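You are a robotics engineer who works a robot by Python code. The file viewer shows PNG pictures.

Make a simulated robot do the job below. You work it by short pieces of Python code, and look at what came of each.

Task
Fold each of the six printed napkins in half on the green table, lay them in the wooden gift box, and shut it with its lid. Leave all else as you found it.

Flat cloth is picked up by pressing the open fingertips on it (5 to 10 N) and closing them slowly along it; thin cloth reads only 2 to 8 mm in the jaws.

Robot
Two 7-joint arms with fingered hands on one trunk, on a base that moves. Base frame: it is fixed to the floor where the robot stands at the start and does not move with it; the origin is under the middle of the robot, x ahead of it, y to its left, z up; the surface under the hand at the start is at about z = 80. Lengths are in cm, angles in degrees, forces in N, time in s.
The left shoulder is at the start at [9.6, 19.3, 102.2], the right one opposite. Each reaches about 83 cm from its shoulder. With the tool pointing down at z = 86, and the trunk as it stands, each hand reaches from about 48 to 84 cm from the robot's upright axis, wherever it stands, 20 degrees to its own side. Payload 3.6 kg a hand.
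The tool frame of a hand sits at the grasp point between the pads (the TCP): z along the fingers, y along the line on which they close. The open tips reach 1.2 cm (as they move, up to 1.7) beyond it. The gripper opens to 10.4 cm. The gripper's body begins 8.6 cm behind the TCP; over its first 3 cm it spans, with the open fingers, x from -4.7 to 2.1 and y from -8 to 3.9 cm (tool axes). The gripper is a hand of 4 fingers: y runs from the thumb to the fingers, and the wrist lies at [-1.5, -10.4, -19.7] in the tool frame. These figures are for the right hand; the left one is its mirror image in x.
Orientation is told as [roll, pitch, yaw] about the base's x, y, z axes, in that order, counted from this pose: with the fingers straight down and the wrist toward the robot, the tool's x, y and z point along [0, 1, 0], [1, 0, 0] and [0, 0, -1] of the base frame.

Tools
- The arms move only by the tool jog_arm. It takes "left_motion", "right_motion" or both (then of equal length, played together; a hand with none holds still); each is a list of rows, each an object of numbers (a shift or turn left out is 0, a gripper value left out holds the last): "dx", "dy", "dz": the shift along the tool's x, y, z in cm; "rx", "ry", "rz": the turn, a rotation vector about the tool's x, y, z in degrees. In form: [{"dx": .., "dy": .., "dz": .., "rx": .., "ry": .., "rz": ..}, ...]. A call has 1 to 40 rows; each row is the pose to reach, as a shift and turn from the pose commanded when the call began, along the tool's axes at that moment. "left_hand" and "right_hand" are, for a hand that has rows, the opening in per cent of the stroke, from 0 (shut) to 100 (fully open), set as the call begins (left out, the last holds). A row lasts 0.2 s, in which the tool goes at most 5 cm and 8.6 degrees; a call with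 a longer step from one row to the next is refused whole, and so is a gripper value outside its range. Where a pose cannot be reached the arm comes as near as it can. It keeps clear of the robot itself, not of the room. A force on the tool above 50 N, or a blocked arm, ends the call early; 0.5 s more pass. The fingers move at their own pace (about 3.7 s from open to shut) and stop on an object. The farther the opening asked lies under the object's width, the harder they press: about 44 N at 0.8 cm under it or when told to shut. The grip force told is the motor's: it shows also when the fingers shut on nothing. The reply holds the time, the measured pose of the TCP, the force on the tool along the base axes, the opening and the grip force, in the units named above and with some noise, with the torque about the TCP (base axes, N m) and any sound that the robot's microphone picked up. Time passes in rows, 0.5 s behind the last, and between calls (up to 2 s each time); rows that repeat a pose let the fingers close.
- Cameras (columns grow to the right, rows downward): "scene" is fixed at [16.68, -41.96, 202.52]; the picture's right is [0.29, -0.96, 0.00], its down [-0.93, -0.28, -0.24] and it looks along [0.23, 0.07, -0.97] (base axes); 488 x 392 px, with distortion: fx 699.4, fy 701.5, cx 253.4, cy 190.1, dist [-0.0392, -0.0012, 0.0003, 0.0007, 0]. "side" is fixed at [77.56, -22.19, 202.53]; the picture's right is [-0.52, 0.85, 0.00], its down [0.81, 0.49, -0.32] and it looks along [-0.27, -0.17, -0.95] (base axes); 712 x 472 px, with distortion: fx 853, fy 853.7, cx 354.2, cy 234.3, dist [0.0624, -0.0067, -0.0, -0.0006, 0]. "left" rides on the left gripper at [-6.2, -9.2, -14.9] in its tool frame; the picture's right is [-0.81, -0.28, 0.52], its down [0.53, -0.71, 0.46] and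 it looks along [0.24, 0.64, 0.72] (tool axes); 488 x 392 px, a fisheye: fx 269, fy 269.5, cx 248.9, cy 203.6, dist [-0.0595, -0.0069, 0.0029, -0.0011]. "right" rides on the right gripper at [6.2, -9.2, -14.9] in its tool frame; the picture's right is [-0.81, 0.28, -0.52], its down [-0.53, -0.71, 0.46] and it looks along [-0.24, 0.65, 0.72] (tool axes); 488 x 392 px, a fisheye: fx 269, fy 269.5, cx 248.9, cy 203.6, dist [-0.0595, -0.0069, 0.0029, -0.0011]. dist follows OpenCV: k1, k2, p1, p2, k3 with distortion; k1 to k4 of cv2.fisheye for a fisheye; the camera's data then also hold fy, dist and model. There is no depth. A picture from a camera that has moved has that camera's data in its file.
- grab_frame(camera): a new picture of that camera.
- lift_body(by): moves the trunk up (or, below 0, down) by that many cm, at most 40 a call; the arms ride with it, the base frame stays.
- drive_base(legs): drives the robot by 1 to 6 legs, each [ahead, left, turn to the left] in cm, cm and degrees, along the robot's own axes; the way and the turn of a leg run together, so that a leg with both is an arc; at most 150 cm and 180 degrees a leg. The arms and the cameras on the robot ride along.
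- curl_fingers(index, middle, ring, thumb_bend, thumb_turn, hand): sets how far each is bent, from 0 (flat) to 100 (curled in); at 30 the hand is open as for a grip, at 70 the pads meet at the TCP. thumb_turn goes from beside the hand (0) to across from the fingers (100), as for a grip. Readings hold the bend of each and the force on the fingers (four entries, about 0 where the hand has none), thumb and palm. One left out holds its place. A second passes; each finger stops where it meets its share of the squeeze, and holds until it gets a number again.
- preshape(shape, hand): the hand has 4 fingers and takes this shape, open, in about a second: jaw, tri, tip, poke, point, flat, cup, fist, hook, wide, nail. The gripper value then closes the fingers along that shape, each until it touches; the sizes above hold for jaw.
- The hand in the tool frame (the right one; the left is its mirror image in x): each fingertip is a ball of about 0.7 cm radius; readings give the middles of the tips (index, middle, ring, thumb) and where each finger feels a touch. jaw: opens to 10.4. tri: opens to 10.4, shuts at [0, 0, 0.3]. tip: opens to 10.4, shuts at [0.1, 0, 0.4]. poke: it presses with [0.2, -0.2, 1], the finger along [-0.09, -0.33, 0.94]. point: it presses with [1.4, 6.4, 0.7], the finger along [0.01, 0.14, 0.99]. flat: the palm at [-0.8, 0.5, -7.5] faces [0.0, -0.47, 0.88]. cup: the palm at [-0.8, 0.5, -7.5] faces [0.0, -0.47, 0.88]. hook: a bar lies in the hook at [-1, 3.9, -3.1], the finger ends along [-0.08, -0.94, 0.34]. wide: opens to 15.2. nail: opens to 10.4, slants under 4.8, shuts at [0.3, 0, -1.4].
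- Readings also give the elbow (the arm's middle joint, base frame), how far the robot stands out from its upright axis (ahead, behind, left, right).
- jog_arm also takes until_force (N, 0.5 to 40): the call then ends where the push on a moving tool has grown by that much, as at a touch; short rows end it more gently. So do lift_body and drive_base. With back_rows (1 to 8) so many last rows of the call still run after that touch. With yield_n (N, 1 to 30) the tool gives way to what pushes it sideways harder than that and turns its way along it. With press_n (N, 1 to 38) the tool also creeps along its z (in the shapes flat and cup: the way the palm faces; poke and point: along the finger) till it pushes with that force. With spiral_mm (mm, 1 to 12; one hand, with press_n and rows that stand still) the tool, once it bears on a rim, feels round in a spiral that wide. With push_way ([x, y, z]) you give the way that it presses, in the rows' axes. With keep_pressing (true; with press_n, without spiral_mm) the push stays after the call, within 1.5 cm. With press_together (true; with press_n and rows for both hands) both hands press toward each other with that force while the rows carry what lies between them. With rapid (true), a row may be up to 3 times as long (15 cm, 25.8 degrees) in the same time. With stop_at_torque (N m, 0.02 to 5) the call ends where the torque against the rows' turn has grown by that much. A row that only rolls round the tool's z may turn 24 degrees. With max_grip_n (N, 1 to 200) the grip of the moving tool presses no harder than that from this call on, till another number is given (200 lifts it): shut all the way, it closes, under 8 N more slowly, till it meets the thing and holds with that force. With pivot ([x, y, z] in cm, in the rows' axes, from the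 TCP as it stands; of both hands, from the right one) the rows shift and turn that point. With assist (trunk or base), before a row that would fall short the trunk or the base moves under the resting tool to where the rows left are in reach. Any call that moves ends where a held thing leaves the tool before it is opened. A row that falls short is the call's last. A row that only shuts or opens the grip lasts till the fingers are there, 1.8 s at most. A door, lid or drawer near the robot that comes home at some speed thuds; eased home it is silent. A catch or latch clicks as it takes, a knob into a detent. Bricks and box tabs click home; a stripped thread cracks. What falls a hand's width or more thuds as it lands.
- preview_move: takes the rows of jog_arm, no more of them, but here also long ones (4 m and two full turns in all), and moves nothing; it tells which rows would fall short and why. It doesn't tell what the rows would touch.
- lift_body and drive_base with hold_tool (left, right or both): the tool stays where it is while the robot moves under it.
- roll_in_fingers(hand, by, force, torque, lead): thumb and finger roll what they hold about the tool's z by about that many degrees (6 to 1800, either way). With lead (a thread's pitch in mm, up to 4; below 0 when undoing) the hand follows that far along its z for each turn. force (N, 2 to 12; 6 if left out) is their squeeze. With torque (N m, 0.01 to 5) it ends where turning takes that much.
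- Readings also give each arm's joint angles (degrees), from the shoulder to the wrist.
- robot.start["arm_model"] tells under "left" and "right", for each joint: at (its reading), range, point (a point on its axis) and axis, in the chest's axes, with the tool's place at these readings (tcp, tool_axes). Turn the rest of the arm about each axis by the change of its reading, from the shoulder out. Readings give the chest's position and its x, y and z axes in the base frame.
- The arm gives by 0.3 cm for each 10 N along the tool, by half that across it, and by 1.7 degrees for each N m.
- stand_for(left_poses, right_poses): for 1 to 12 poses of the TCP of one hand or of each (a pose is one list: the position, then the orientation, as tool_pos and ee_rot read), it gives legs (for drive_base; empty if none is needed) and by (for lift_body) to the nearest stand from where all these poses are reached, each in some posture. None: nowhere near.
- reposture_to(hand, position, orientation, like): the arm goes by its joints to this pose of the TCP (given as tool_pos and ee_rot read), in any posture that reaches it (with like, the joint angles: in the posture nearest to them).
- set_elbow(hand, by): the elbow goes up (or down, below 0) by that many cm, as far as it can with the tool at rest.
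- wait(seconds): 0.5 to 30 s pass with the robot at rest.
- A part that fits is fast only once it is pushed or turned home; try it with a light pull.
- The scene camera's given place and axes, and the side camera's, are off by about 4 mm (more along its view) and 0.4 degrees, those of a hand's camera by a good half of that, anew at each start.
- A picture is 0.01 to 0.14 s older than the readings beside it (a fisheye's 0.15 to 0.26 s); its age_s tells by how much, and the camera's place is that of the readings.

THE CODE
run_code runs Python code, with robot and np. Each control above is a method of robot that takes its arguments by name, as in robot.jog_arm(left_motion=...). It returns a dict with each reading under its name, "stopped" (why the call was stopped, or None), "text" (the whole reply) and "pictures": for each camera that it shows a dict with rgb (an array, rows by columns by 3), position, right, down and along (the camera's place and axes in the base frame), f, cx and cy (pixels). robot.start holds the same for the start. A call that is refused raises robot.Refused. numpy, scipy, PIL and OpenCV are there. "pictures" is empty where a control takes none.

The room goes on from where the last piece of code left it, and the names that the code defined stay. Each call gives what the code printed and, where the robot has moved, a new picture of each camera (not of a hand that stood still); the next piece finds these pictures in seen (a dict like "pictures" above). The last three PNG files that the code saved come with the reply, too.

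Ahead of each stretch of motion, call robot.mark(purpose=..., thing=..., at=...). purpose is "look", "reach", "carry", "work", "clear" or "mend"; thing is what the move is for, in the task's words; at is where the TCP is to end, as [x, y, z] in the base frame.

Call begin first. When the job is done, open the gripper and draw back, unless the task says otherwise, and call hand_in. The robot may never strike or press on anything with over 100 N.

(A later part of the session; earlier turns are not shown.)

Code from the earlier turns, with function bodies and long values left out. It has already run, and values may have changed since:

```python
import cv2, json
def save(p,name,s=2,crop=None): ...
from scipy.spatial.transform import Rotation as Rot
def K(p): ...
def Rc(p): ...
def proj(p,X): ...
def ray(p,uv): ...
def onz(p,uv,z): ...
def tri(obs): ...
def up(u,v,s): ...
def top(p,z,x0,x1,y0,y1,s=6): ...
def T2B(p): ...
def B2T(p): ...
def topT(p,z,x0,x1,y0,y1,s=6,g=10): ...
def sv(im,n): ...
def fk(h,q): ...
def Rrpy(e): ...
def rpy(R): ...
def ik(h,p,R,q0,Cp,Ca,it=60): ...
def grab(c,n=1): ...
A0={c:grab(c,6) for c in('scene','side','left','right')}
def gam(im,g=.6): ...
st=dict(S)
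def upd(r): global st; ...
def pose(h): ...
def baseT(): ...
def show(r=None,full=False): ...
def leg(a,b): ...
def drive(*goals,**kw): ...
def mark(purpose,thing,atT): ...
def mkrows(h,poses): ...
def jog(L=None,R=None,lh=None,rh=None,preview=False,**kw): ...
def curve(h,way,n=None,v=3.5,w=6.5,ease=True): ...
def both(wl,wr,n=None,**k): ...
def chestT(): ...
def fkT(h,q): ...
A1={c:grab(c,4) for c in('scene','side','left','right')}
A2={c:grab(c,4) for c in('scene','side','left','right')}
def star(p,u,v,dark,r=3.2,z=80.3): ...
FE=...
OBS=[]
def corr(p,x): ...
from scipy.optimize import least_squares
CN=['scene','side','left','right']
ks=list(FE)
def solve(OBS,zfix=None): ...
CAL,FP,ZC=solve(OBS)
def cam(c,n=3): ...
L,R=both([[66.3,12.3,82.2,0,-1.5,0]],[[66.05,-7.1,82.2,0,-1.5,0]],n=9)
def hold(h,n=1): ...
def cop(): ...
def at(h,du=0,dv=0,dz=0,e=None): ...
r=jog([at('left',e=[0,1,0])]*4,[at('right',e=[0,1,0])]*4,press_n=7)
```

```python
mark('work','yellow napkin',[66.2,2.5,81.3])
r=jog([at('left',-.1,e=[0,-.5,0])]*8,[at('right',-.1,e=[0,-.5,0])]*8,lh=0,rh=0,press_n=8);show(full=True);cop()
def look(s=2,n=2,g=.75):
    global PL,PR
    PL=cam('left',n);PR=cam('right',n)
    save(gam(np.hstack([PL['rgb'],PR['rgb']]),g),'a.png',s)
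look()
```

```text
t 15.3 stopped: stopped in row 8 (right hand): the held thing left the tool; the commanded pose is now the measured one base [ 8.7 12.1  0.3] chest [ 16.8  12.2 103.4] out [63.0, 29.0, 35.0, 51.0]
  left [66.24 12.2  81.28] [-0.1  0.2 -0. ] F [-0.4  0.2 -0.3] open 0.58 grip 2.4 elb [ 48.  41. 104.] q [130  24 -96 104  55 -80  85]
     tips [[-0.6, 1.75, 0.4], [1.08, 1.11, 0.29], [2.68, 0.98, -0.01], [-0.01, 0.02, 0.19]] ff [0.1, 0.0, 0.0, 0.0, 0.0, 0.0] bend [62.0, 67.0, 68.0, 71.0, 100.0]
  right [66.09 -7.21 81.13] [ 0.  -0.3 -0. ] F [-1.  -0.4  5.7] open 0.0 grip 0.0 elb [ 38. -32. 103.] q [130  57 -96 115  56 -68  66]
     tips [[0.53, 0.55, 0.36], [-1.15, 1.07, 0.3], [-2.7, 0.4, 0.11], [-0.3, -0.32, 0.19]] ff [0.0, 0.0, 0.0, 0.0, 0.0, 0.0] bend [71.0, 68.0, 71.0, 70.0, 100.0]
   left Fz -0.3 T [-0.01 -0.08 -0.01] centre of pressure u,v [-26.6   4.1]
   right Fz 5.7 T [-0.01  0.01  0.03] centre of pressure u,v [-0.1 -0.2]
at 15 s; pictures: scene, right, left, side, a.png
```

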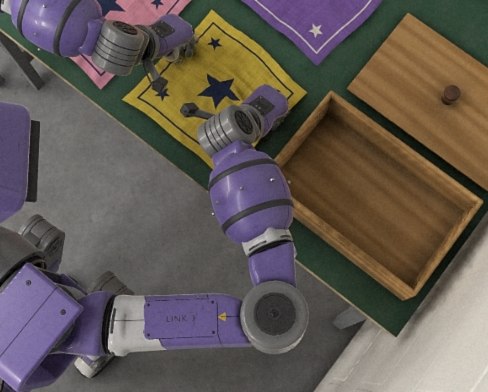

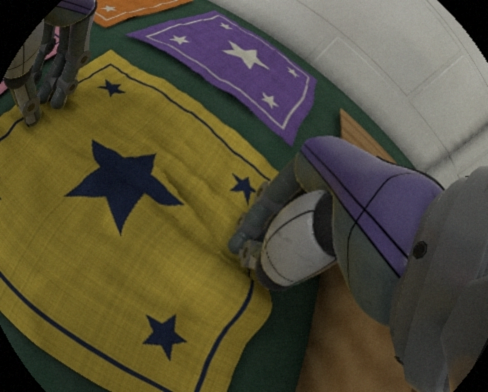

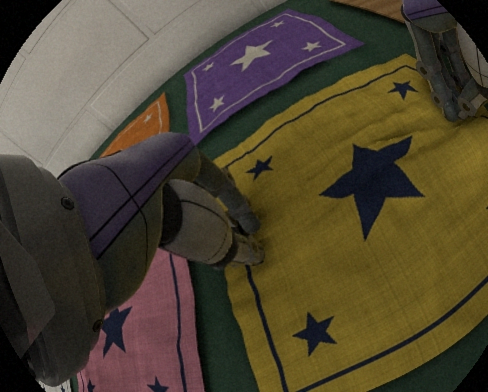

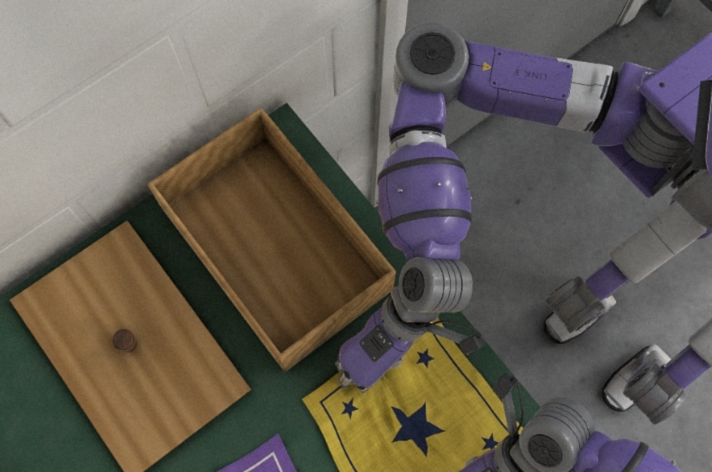

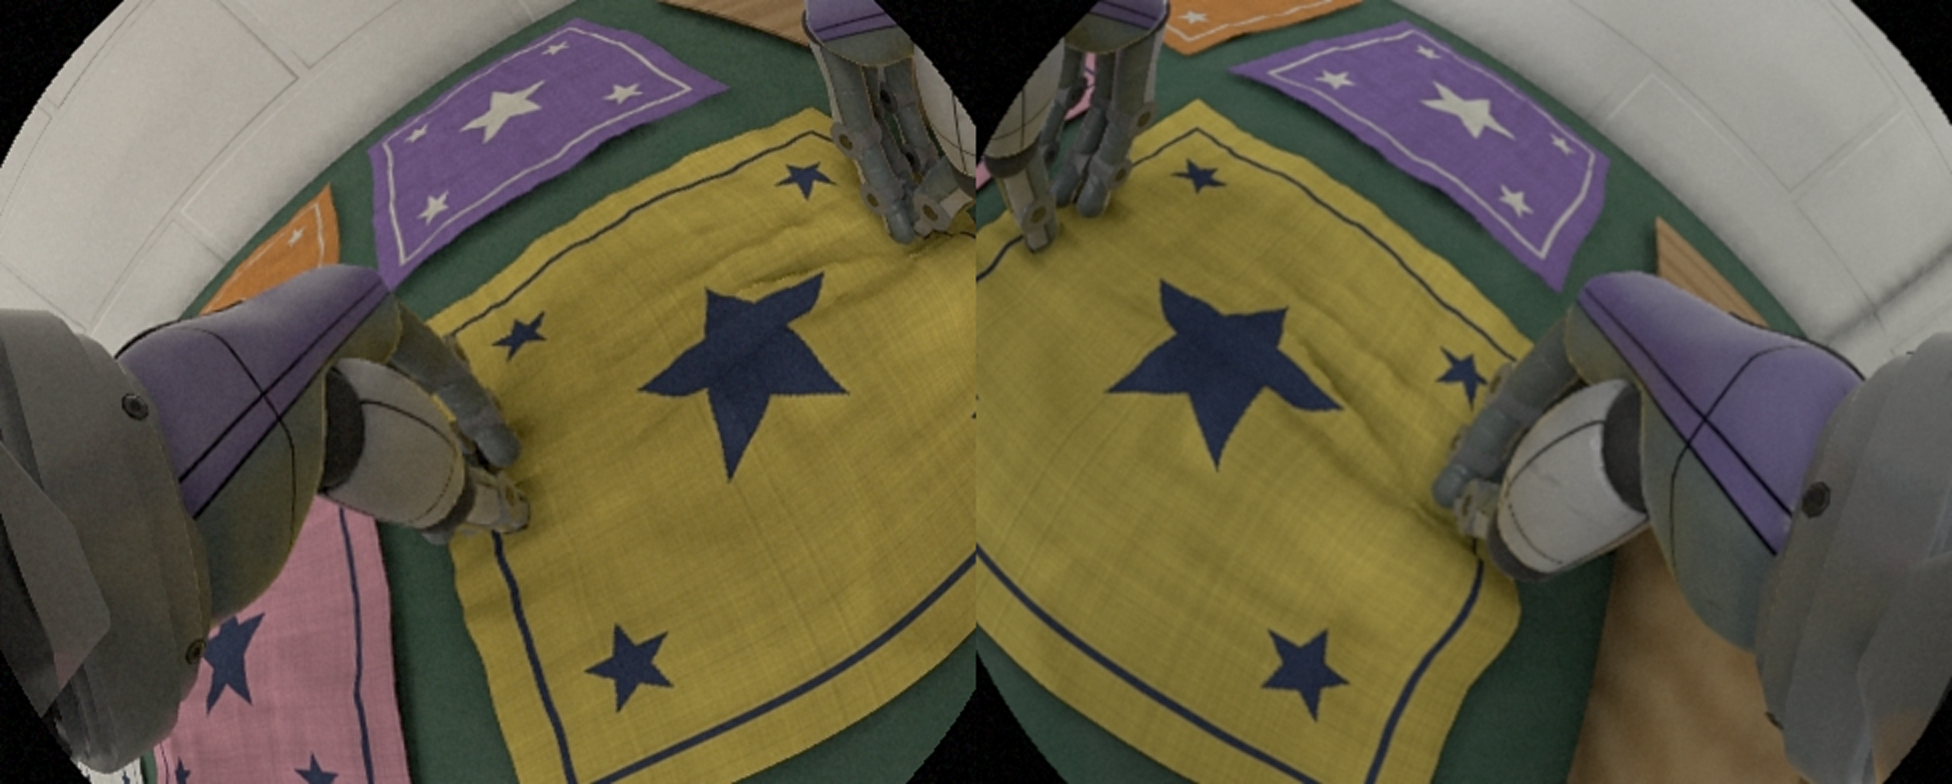

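```python
print(r['text'])
look(n=6)
def view(p,XT,fov=12,n=600,upv=(0,0,1)):
    """virtual pinhole view from camera p toward the table-frame point XT, fov cm wide"""
    X=T2B(XT);a=X-p['position'];D=np.linalg.norm(a);a/=D
    rgt=np.cross(a,T2B(upv));rgt/=np.linalg.norm(rgt);dn=np.cross(a,rgt)
    g=(np.arange(n)/n-.5)*fov;G,H=np.meshgrid(g,g)
    Q=X+G.ravel()[:,None]*rgt+H.ravel()[:,None]*dn
    uv=proj(p,Q).reshape(n,n,2).astype(np.float32)
    return cv2.remap(p['rgb'],uv[...,0],uv[...,1],cv2.INTER_CUBIC)
pl,pr=pose('left')[0],pose('right')[0]
sv(gam(np.vstack([np.hstack([view(PL,pl),view(PR,pr)]),np.hstack([view(PR,pl),view(PL,pr)])]),.65),'a.png')
sv(np.hstack([topT(cam(c),80.3,50,82,-13,19,14,5) for c in('scene','side','left','right')]),'b.png')
```

```text
clock: 15.3
left_tool_pos: [66.21, -12.35, 81.28]
left_ee_rot: [-0.1, 0.2, -21.0]
left_contact_force: [-0.3, 0.3, -0.3]
left_mean force: [0.75, -0.06, 8.55]
left_ft_torque: [-0.04, -0.07, -0.01]
left_opening: 0.58
left_gripper_force: 2.4
left_shape: jaw
left_bend: [62.0, 67.0, 68.0, 71.0, 100.0]
left_finger forces: [0.1, 0.0, 0.0, 0.0, 0.0, 0.0]
left_fingertips: [[-0.6, 1.75, 0.4], [1.08, 1.11, 0.29], [2.68, 0.98, -0.01], [-0.01, 0.02, 0.19]]
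left_joint angles: [129.9, 23.6, -95.8, 104.0, 54.8, -79.8, 85.0]
left_elbow: [59.6, 21.5, 103.5]
right_tool_pos: [59.12, -30.42, 81.13]
right_ee_rot: [0.0, -0.3, -21.0]
right_contact_force: [-1.1, 0.0, 5.7]
right_mean force: [0.43, 0.0, 7.1]
right_ft_torque: [-0.01, 0.01, 0.03]
right_opening: 0.0
right_gripper_force: 0.0
right_shape: jaw
right_bend: [71.0, 68.0, 71.0, 70.0, 100.0]
right_finger forces: [0.0, 0.0, 0.0, 0.0, 0.0, 0.0]
right_fingertips: [[0.53, 0.55, 0.36], [-1.15, 1.07, 0.3], [-2.7, 0.4, 0.11], [-0.3, -0.32, 0.19]]
right_joint angles: [129.7, 57.2, -96.2, 115.2, 56.1, -68.0, 66.2]
right_elbow: [24.1, -43.1, 102.8]
left joints allow a turn about the tool's z of: [150.0, -120.0]
right joints allow a turn about the tool's z of: [130.0, -200.0]
trunk travel left (down, up): [-24.9, 28.7]
robot x, y, heading: [12.46, 8.19, -20.7]
stands out: [63.0, 29.0, 35.0, 51.0]
chest position: [20.01, 5.37, 103.37]
chest axes: [[0.7494, -0.2829, -0.5986], [0.3531, 0.9356, -0.0001], [0.56, -0.2113, 0.8011]]
stopped in row 8 (right hand): the held thing left the tool; the commanded pose is now the measured one
at 15 s; pictures: a.png, b.png
```

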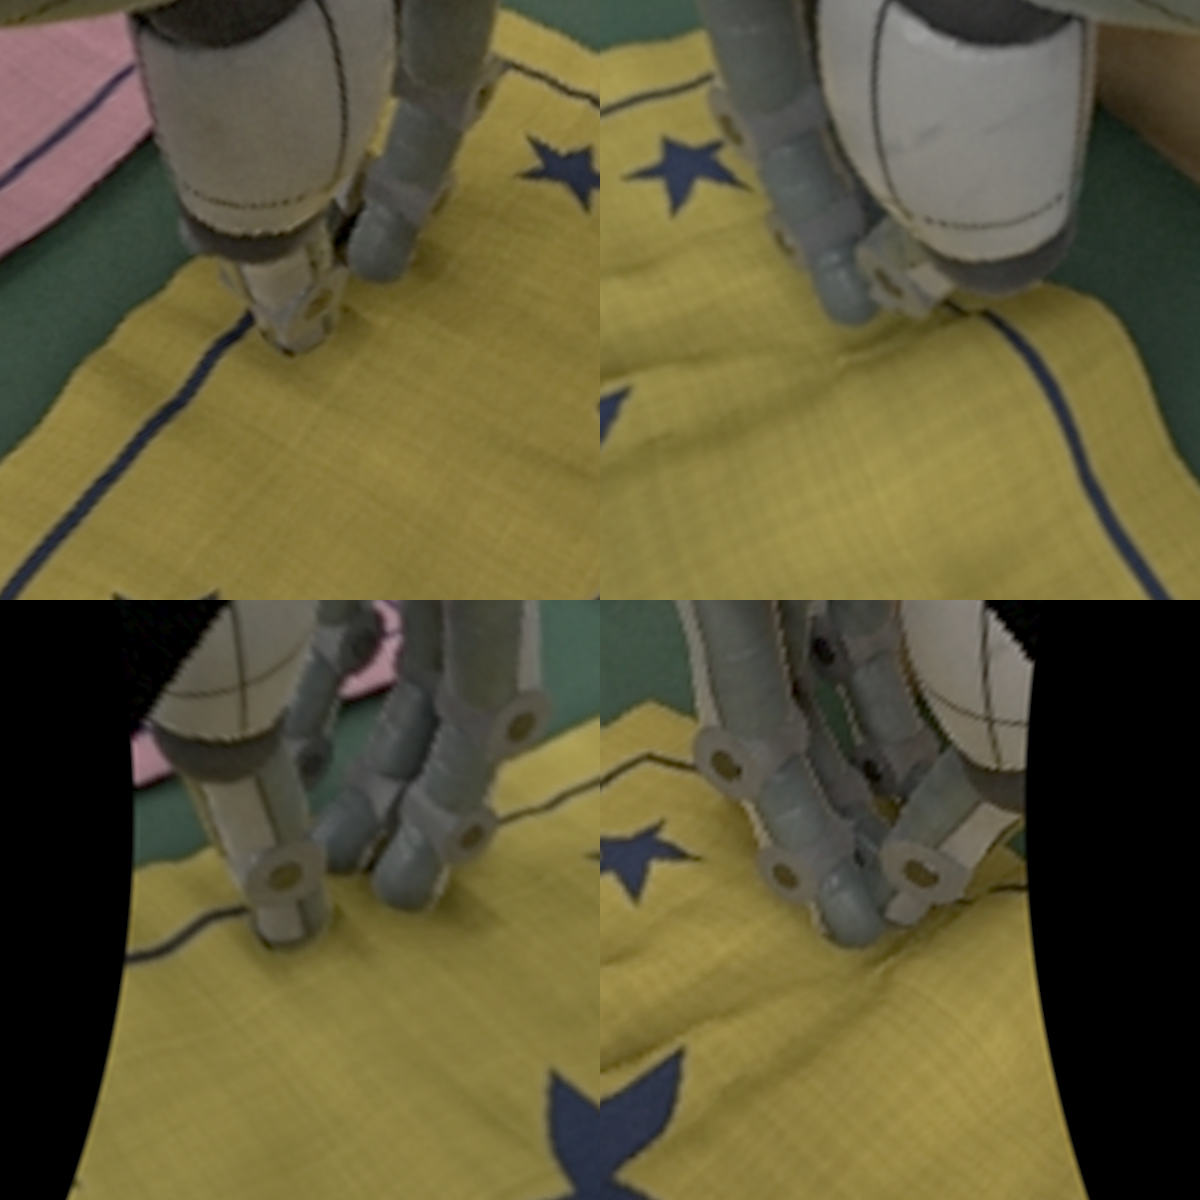

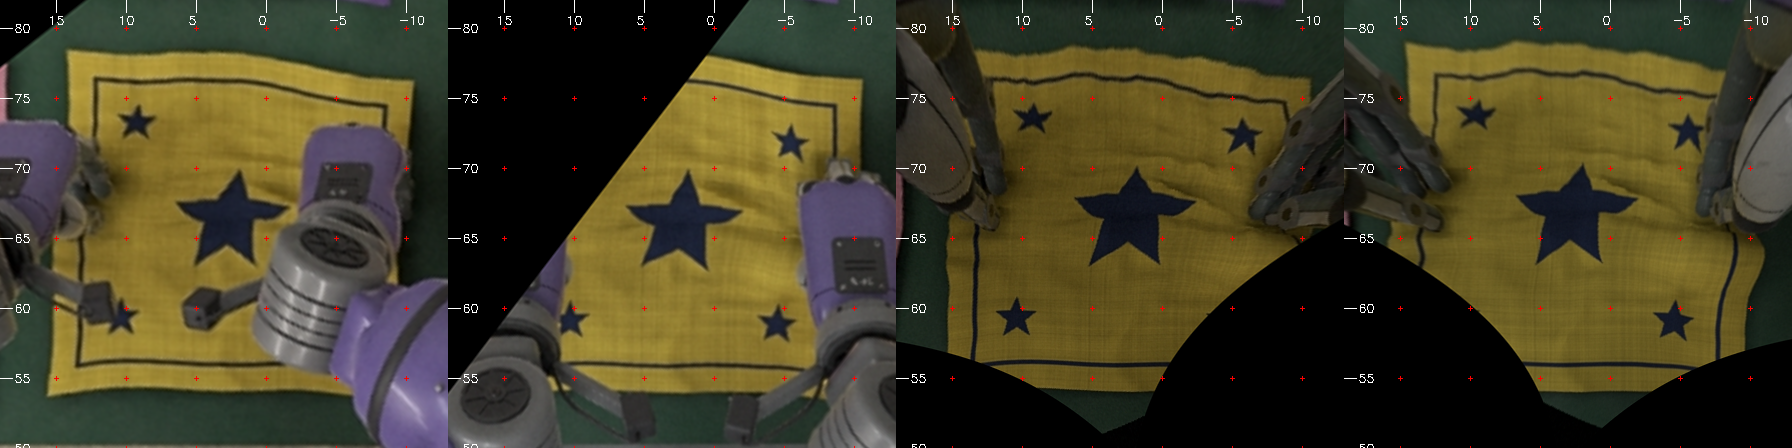

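```python
mark('mend','yellow napkin',[65.6,2.5,81.3])
L=[([66.2,12.2,82.0],Rrpy([0,-.3,0]))]+[([66.1,12.0,82.3],Rrpy([0,-.3,0]))]*10
R=[([66.0,-7.2,82.0],Rrpy([0,-.3,0]))]+[([65.5,-7.0,82.5],Rrpy([0,-.3,0]))]+[([65.1,-6.8,82.5],Rrpy([0,-.3,0]))]*9
r=jog(L,R,lh=72,rh=72);show(full=True)
look(n=3)
sv(np.hstack([topT(cam(c),80.4,50,82,-13,19,14,5) for c in('scene','side','left','right')]),'b.png')
```

```text
t 17.7 stopped: None base [ 8.7 12.1  0.3] chest [ 16.8  12.2 103.4] out [64.0, 29.0, 35.0, 51.0]
  left [66.09 11.99 82.29] [ 0.2 -0.3 -0. ] F [ 0.   0.4 -0.3] open 7.48 grip 0.0 elb [ 48.  41. 104.] q [131  23 -95 104  55 -81  85]
     tips [[-0.6, 4.41, 0.41], [1.11, 4.5, 0.44], [2.84, 4.54, -0.05], [-0.01, -4.64, 0.34]] ff [0.0, 0.0, 0.1, 0.0, 0.1, 0.0] bend [41.0, 41.0, 41.0, 42.0, 99.0]
  right [65.08 -6.75 82.25] [-0.  -0.1 -0. ] F [ 0.   0.  -0.1] open 7.39 grip 0.1 elb [ 38. -32. 103.] q [131  58 -95 118  57 -70  67]
     tips [[0.6, 4.43, 0.37], [-1.1, 4.47, 0.41], [-2.78, 4.48, 0.09], [0.06, -4.53, 0.34]] ff [0.0, 0.0, 0.0, 0.0, 0.0, 0.1] bend [41.0, 42.0, 41.0, 41.0, 99.0]
at 18 s; pictures: scene, right, left, side, a.png, b.png
```

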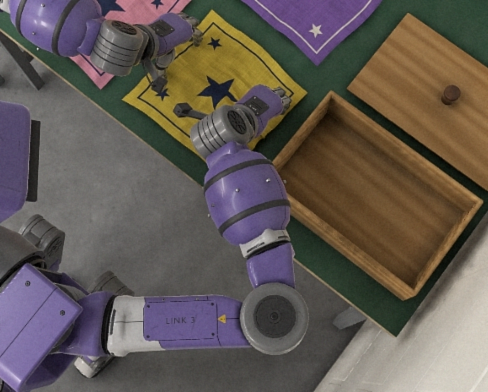

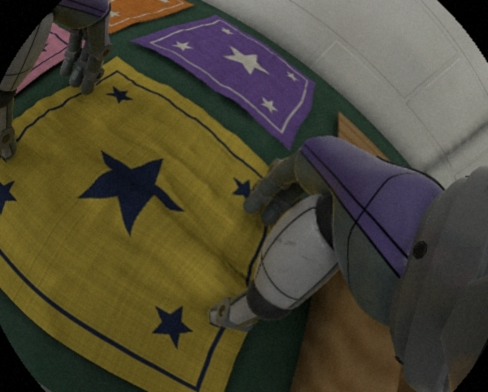

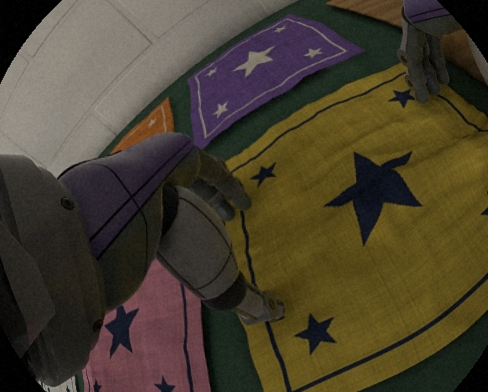

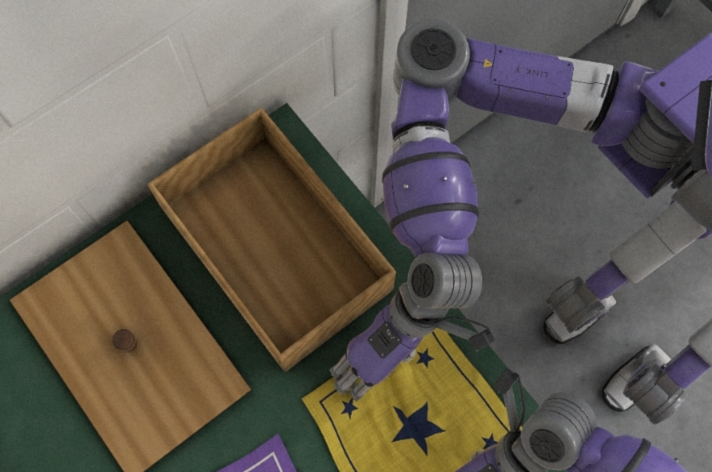

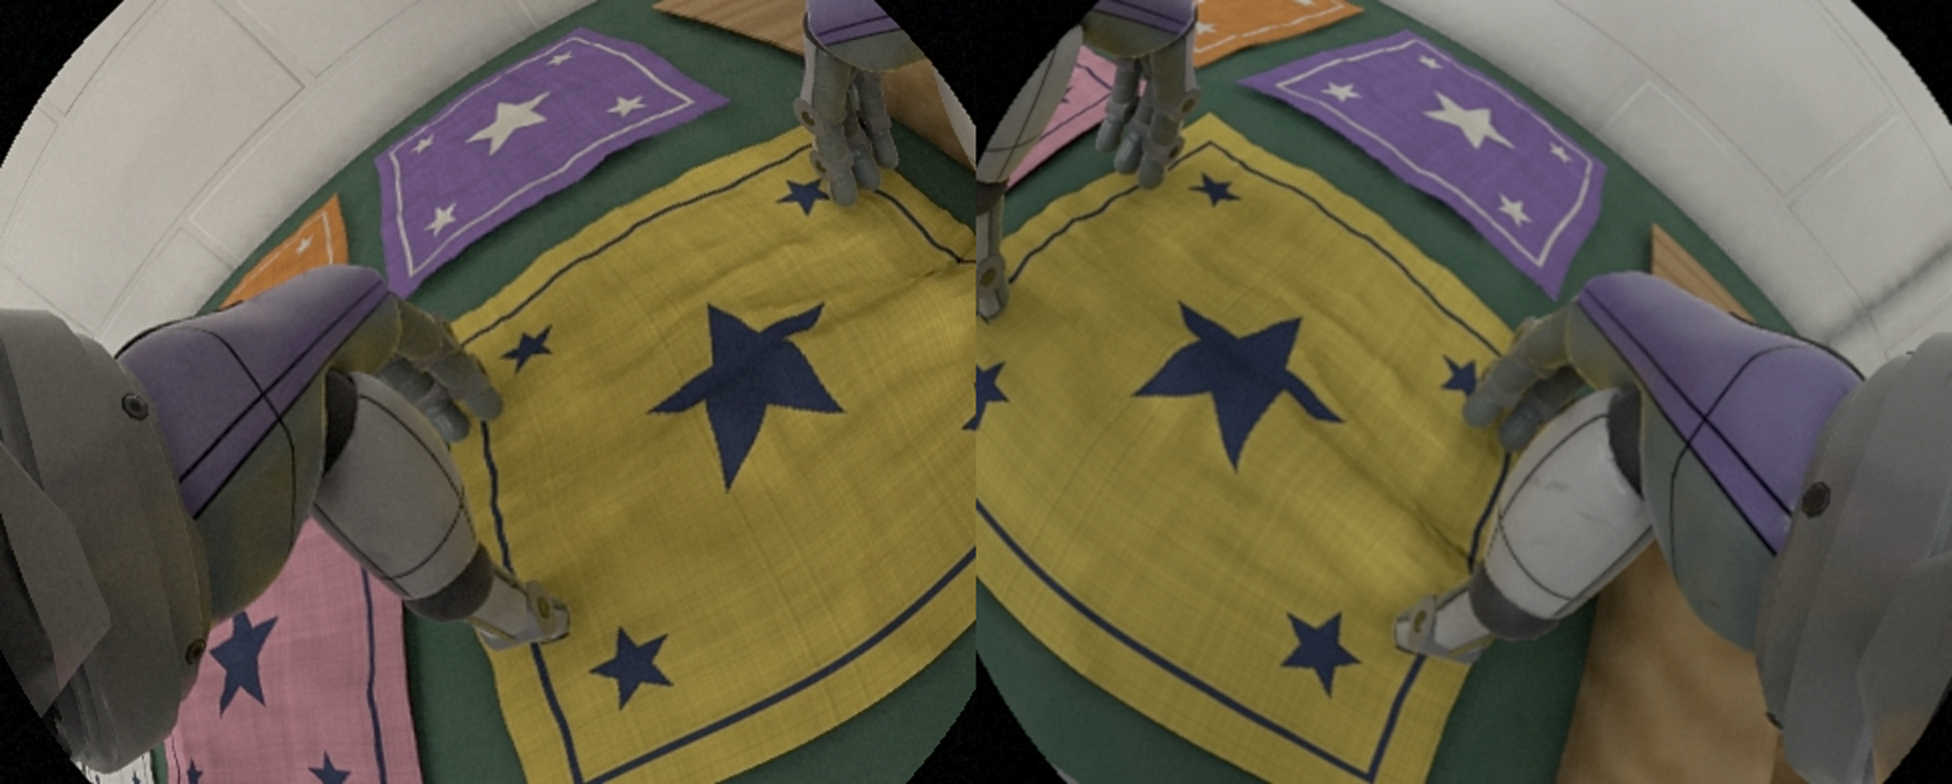

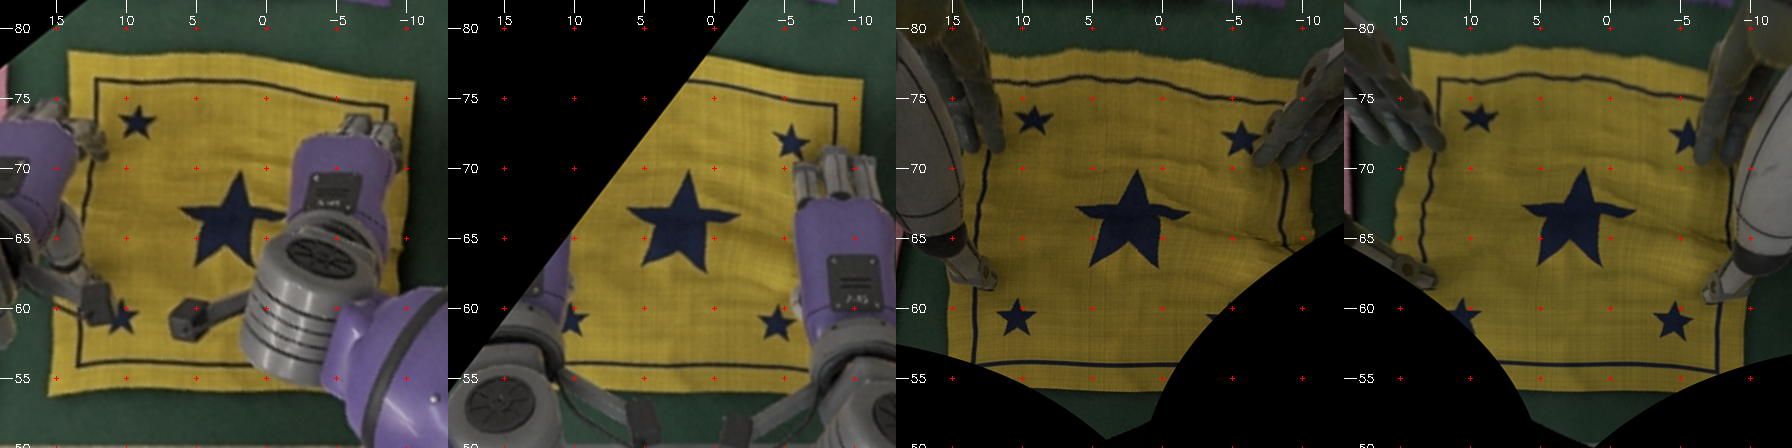

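```python
mark('mend','yellow napkin',[65.6,2.5,81.2])
E=[0,-.3,0]
r=jog([at('left',dz=-.6,e=E)]*7,[at('right',dz=-.6,e=E)]*7,press_n=8);show(full=True);cop()
```

```text
t 19.5 stopped: None base [ 8.7 12.1  0.3] chest [ 16.7  12.2 103.4] out [65.0, 29.0, 35.0, 51.0]
  left [66.17 11.99 81.19] [-0.2 -0.7  0.1] F [-0.3  1.5  7.7] open 7.37 grip 0.1 elb [ 48.  41. 103.] q [129  23 -96 104  53 -80  86]
     tips [[-0.6, 4.41, 0.41], [1.11, 4.5, 0.44], [2.84, 4.54, -0.05], [-0.01, -4.64, 0.34]] ff [0.0, 0.0, 0.0, 0.0, 0.0, 0.0] bend [41.0, 41.0, 41.0, 42.0, 99.0]
  right [65.08 -6.75 81.17] [-0.1 -0.7 -0.1] F [-0.  -1.1  7.6] open 7.39 grip 0.0 elb [ 38. -32. 103.] q [129  58 -95 118  55 -70  68]
     tips [[0.6, 4.43, 0.37], [-1.1, 4.47, 0.41], [-2.78, 4.48, 0.09], [0.06, -4.53, 0.34]] ff [0.0, 0.0, 0.1, 0.0, 0.0, 0.0] bend [41.0, 41.0, 41.0, 42.0, 99.0]
   left Fz 7.7 T [ 0.04 -0.01  0.02] centre of pressure u,v [0.1 0.5]
   right Fz 7.6 T [-0.06  0.04 -0.08] centre of pressure u,v [-0.5 -0.8]
at 20 s; pictures: scene, right, left, side
```

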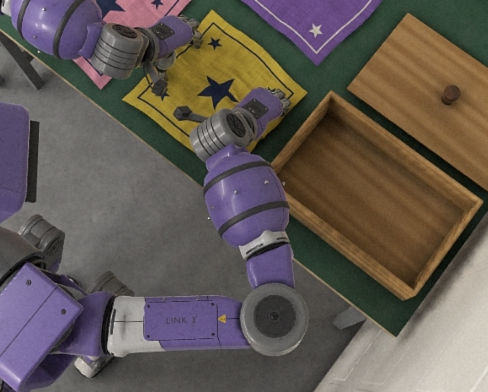

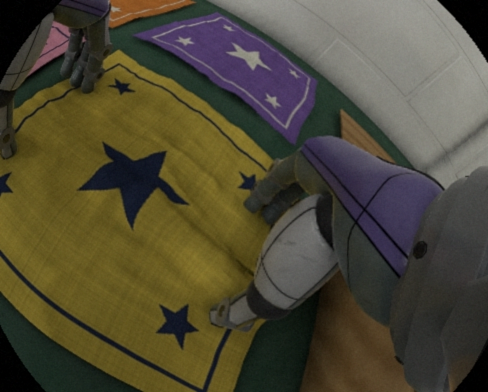

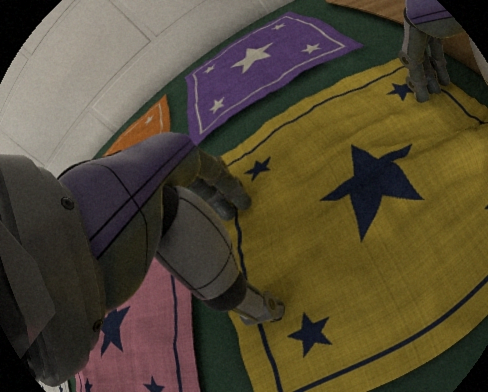

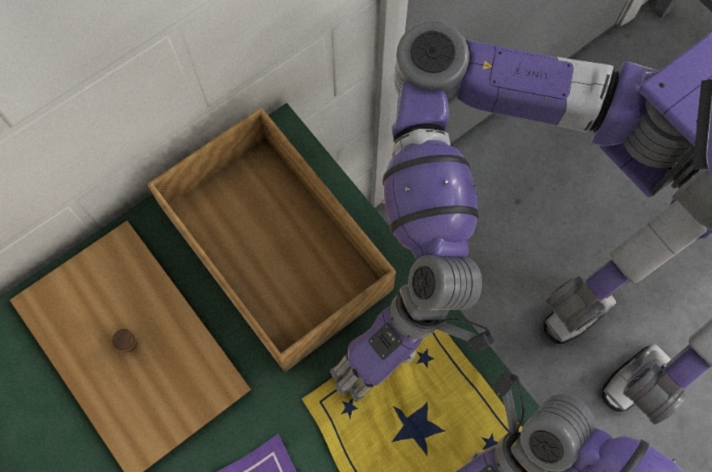

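```python
mark('work','yellow napkin',[65.6,2.5,81.2])
r=jog(hold('left',7),hold('right',7),lh=32,rh=32,press_n=8);show(full=True);cop()
def closeup(fov=14,n=4):
    look(n=n);pl,pr=pose('left')[0],pose('right')[0]
    sv(gam(np.vstack([np.hstack([view(PL,pl,fov,480),view(PR,pr,fov,480)]),np.hstack([view(PR,pl,fov,480),view(PL,pr,fov,480)])]),.65),'b.png')
closeup()
sv(np.hstack([topT(cam(c),80.4,50,82,-13,19,14,5) for c in('scene','side','left','right')]),'c.png')
```

```text
t 21.8 stopped: stopped in row 1 (right hand): the held thing left the tool; the commanded pose is now the measured one base [ 8.7 12.1  0.3] chest [ 16.8  12.2 103.4] out [63.0, 29.0, 35.0, 51.0]
  left [66.34 12.02 81.22] [-0.5 -1.3  0.1] F [ 1.4 -1.1  3.5] open 1.13 grip 8.3 elb [ 48.  42. 103.] q [129  24 -95 105  52 -80  86]
     tips [[-0.58, 0.6, 0.38], [1.16, 1.66, 0.24], [2.82, 0.79, -0.01], [0.06, -0.45, -0.03]] ff [0.1, 0.1, 0.0, 0.0, 0.1, 0.1] bend [70.0, 63.0, 69.0, 66.0, 100.0]
  right [65.4  -6.91 81.23] [-0.1 -1.1 -0.2] F [2.3 0.4 5.1] open 3.51 grip 0.1 elb [ 38. -32. 103.] q [129  58 -95 118  54 -69  68]
     tips [[0.58, 3.2, 0.34], [-1.08, 2.53, 0.36], [-2.84, 2.42, 0.0], [0.0, -2.21, 0.21]] ff [0.0, 0.1, 0.0, 0.0, 0.0, 0.0] bend [50.0, 56.0, 57.0, 58.0, 100.0]
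   left Fz 3.5 T [-0.11 -0.01 -0.06] centre of pressure u,v [ 0.3 -3.2]
   right Fz 5.1 T [ 0.03  0.09 -0.01] centre of pressure u,v [-1.7  0.6]
at 23 s; pictures: scene, right, left, side, a.png, b.png, c.png
```

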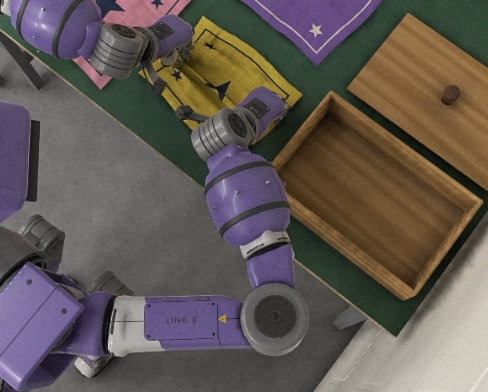

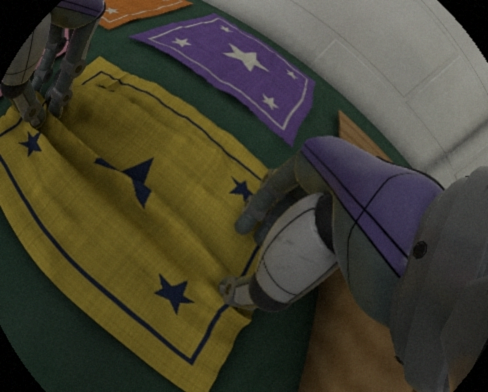

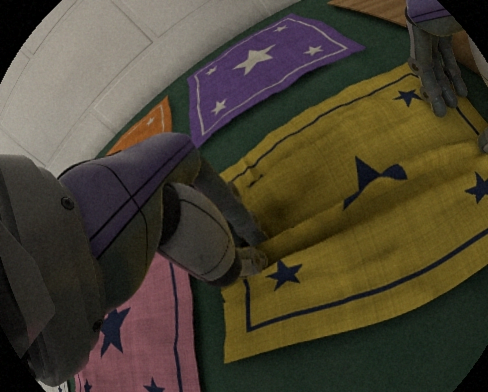

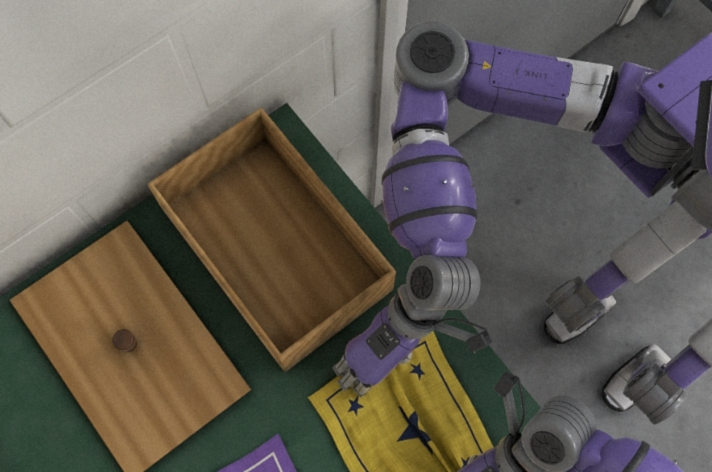

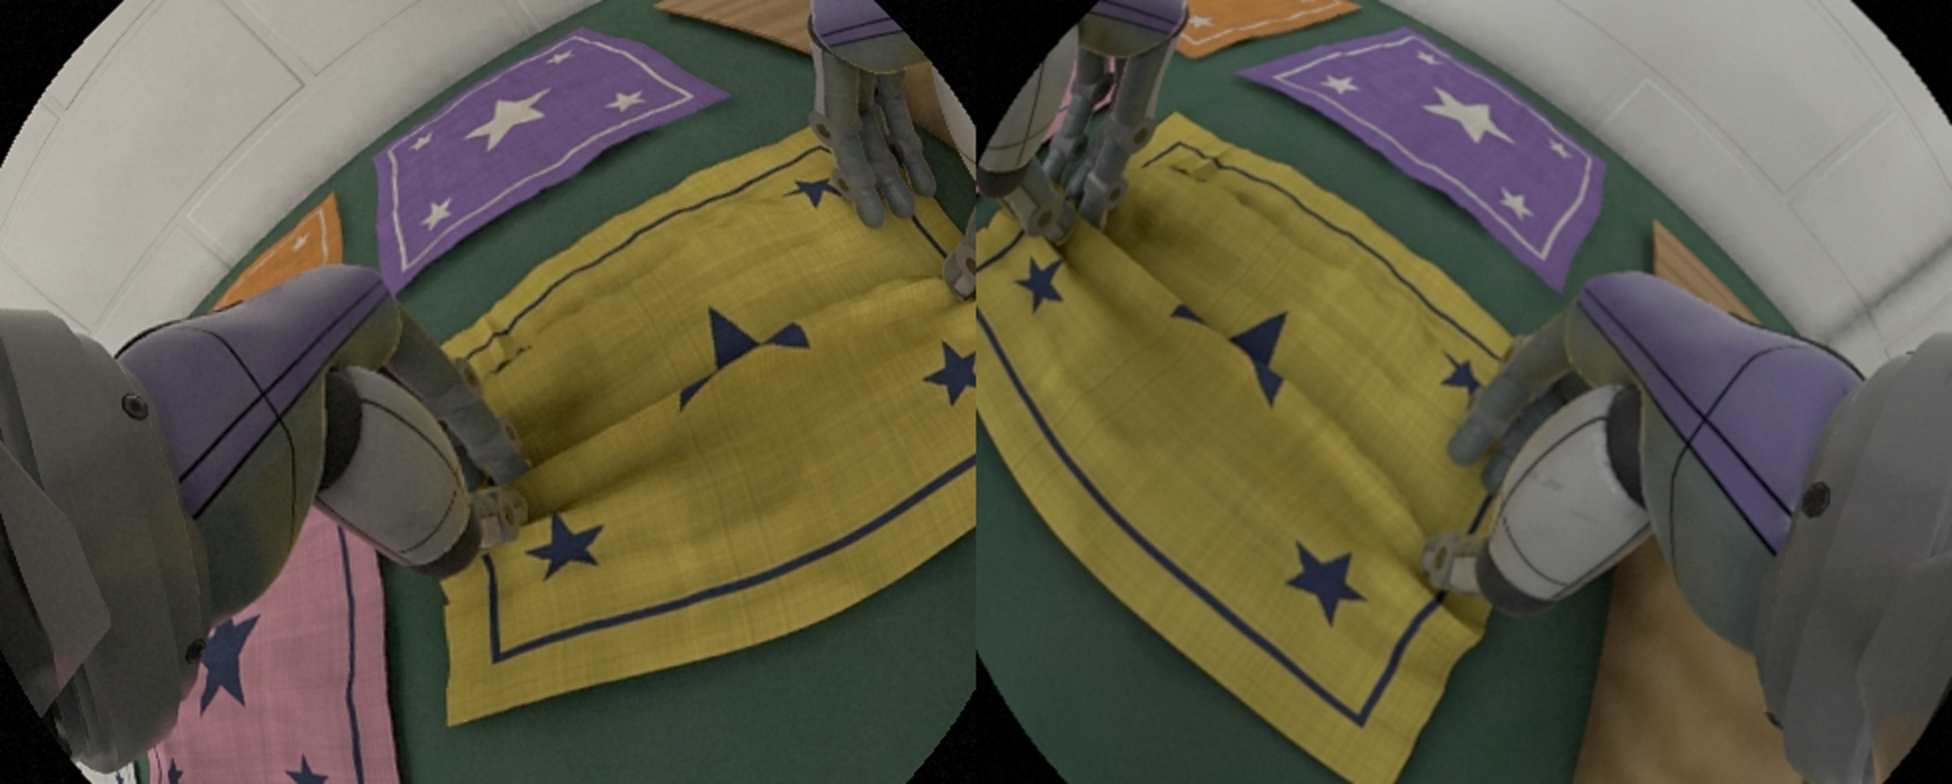

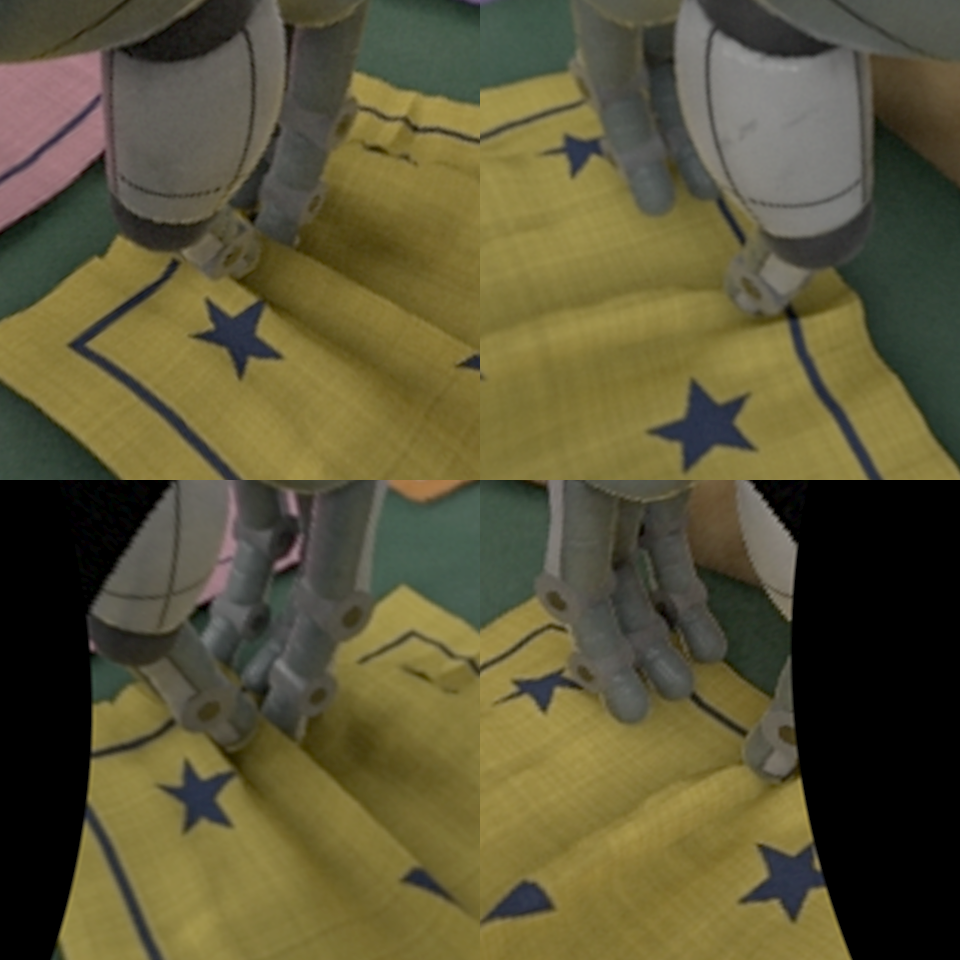

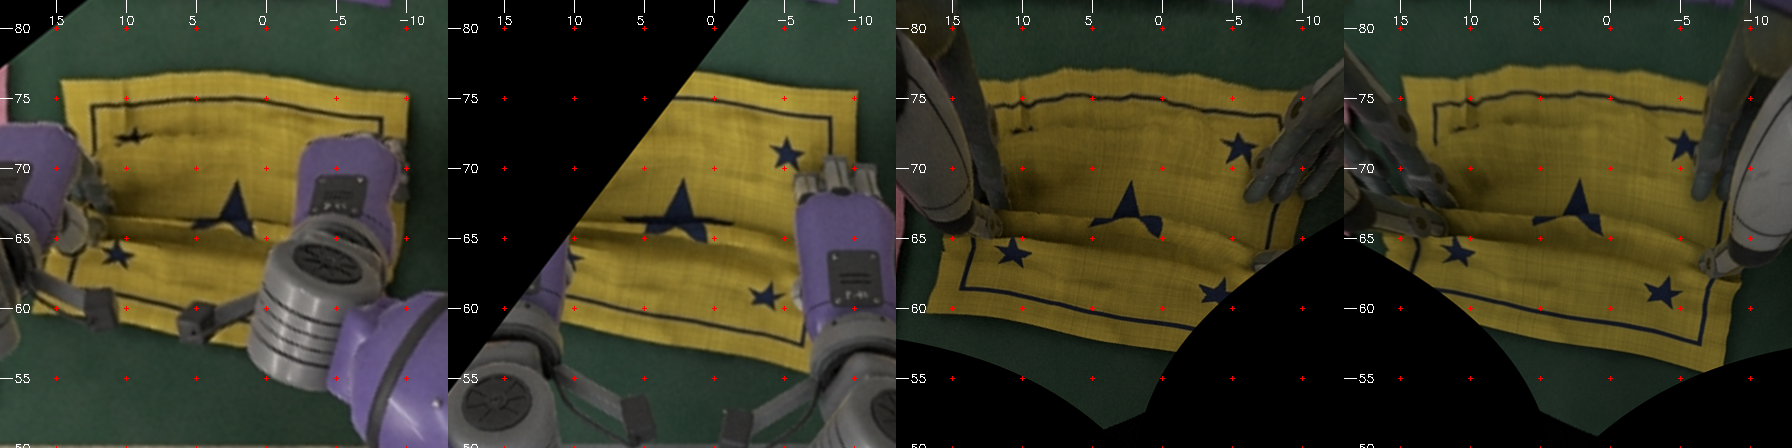

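```python
mark('work','yellow napkin',[65.8,2.5,81.2])
r=jog(hold('left',8),hold('right',8),lh=0,rh=0,press_n=7);show(full=True);cop()
closeup()
sv(np.hstack([topT(cam(c),80.4,50,82,-13,19,14,5) for c in('scene','side','left','right')]),'c.png')
```

```text
t 26.0 stopped: None base [ 8.7 12.1  0.3] chest [ 16.7  12.2 103.4] out [63.0, 29.0, 35.0, 51.0]
  left [66.29 12.15 81.25] [-0.4 -1.3  0.1] F [-1.6  3.   8.5] open 0.03 grip 44.0 elb [ 48.  42. 103.] q [129  24 -95 105  52 -80  86]
     tips [[-0.7, 0.48, 0.47], [1.05, 0.8, 0.07], [2.8, 0.28, 0.04], [0.0, -0.34, 0.03]] ff [0.1, 0.0, 0.1, 0.0, 0.0, 0.0] bend [68.0, 71.0, 71.0, 70.0, 100.0]
  right [65.32 -6.87 81.04] [-0.2 -1.2 -0.2] F [ 0.2 -0.3  6.5] open 0.0 grip 44.1 elb [ 38. -32. 102.] q [128  58 -95 118  54 -69  68]
     tips [[0.67, -0.45, 0.16], [-1.08, -0.32, 0.25], [-2.77, -0.01, 0.14], [-0.19, -0.35, -0.09]] ff [0.0, 0.1, 0.0, 0.1, 0.1, 0.0] bend [72.0, 73.0, 71.0, 68.0, 100.0]
   left Fz 8.5 T [-0.05  0.05 -0.07] centre of pressure u,v [-0.5 -0.6]
   right Fz 6.5 T [-0.05  0.05  0.01] centre of pressure u,v [-0.8 -0.8]
at 27 s; pictures: scene, right, left, side, a.png, b.png, c.png
```

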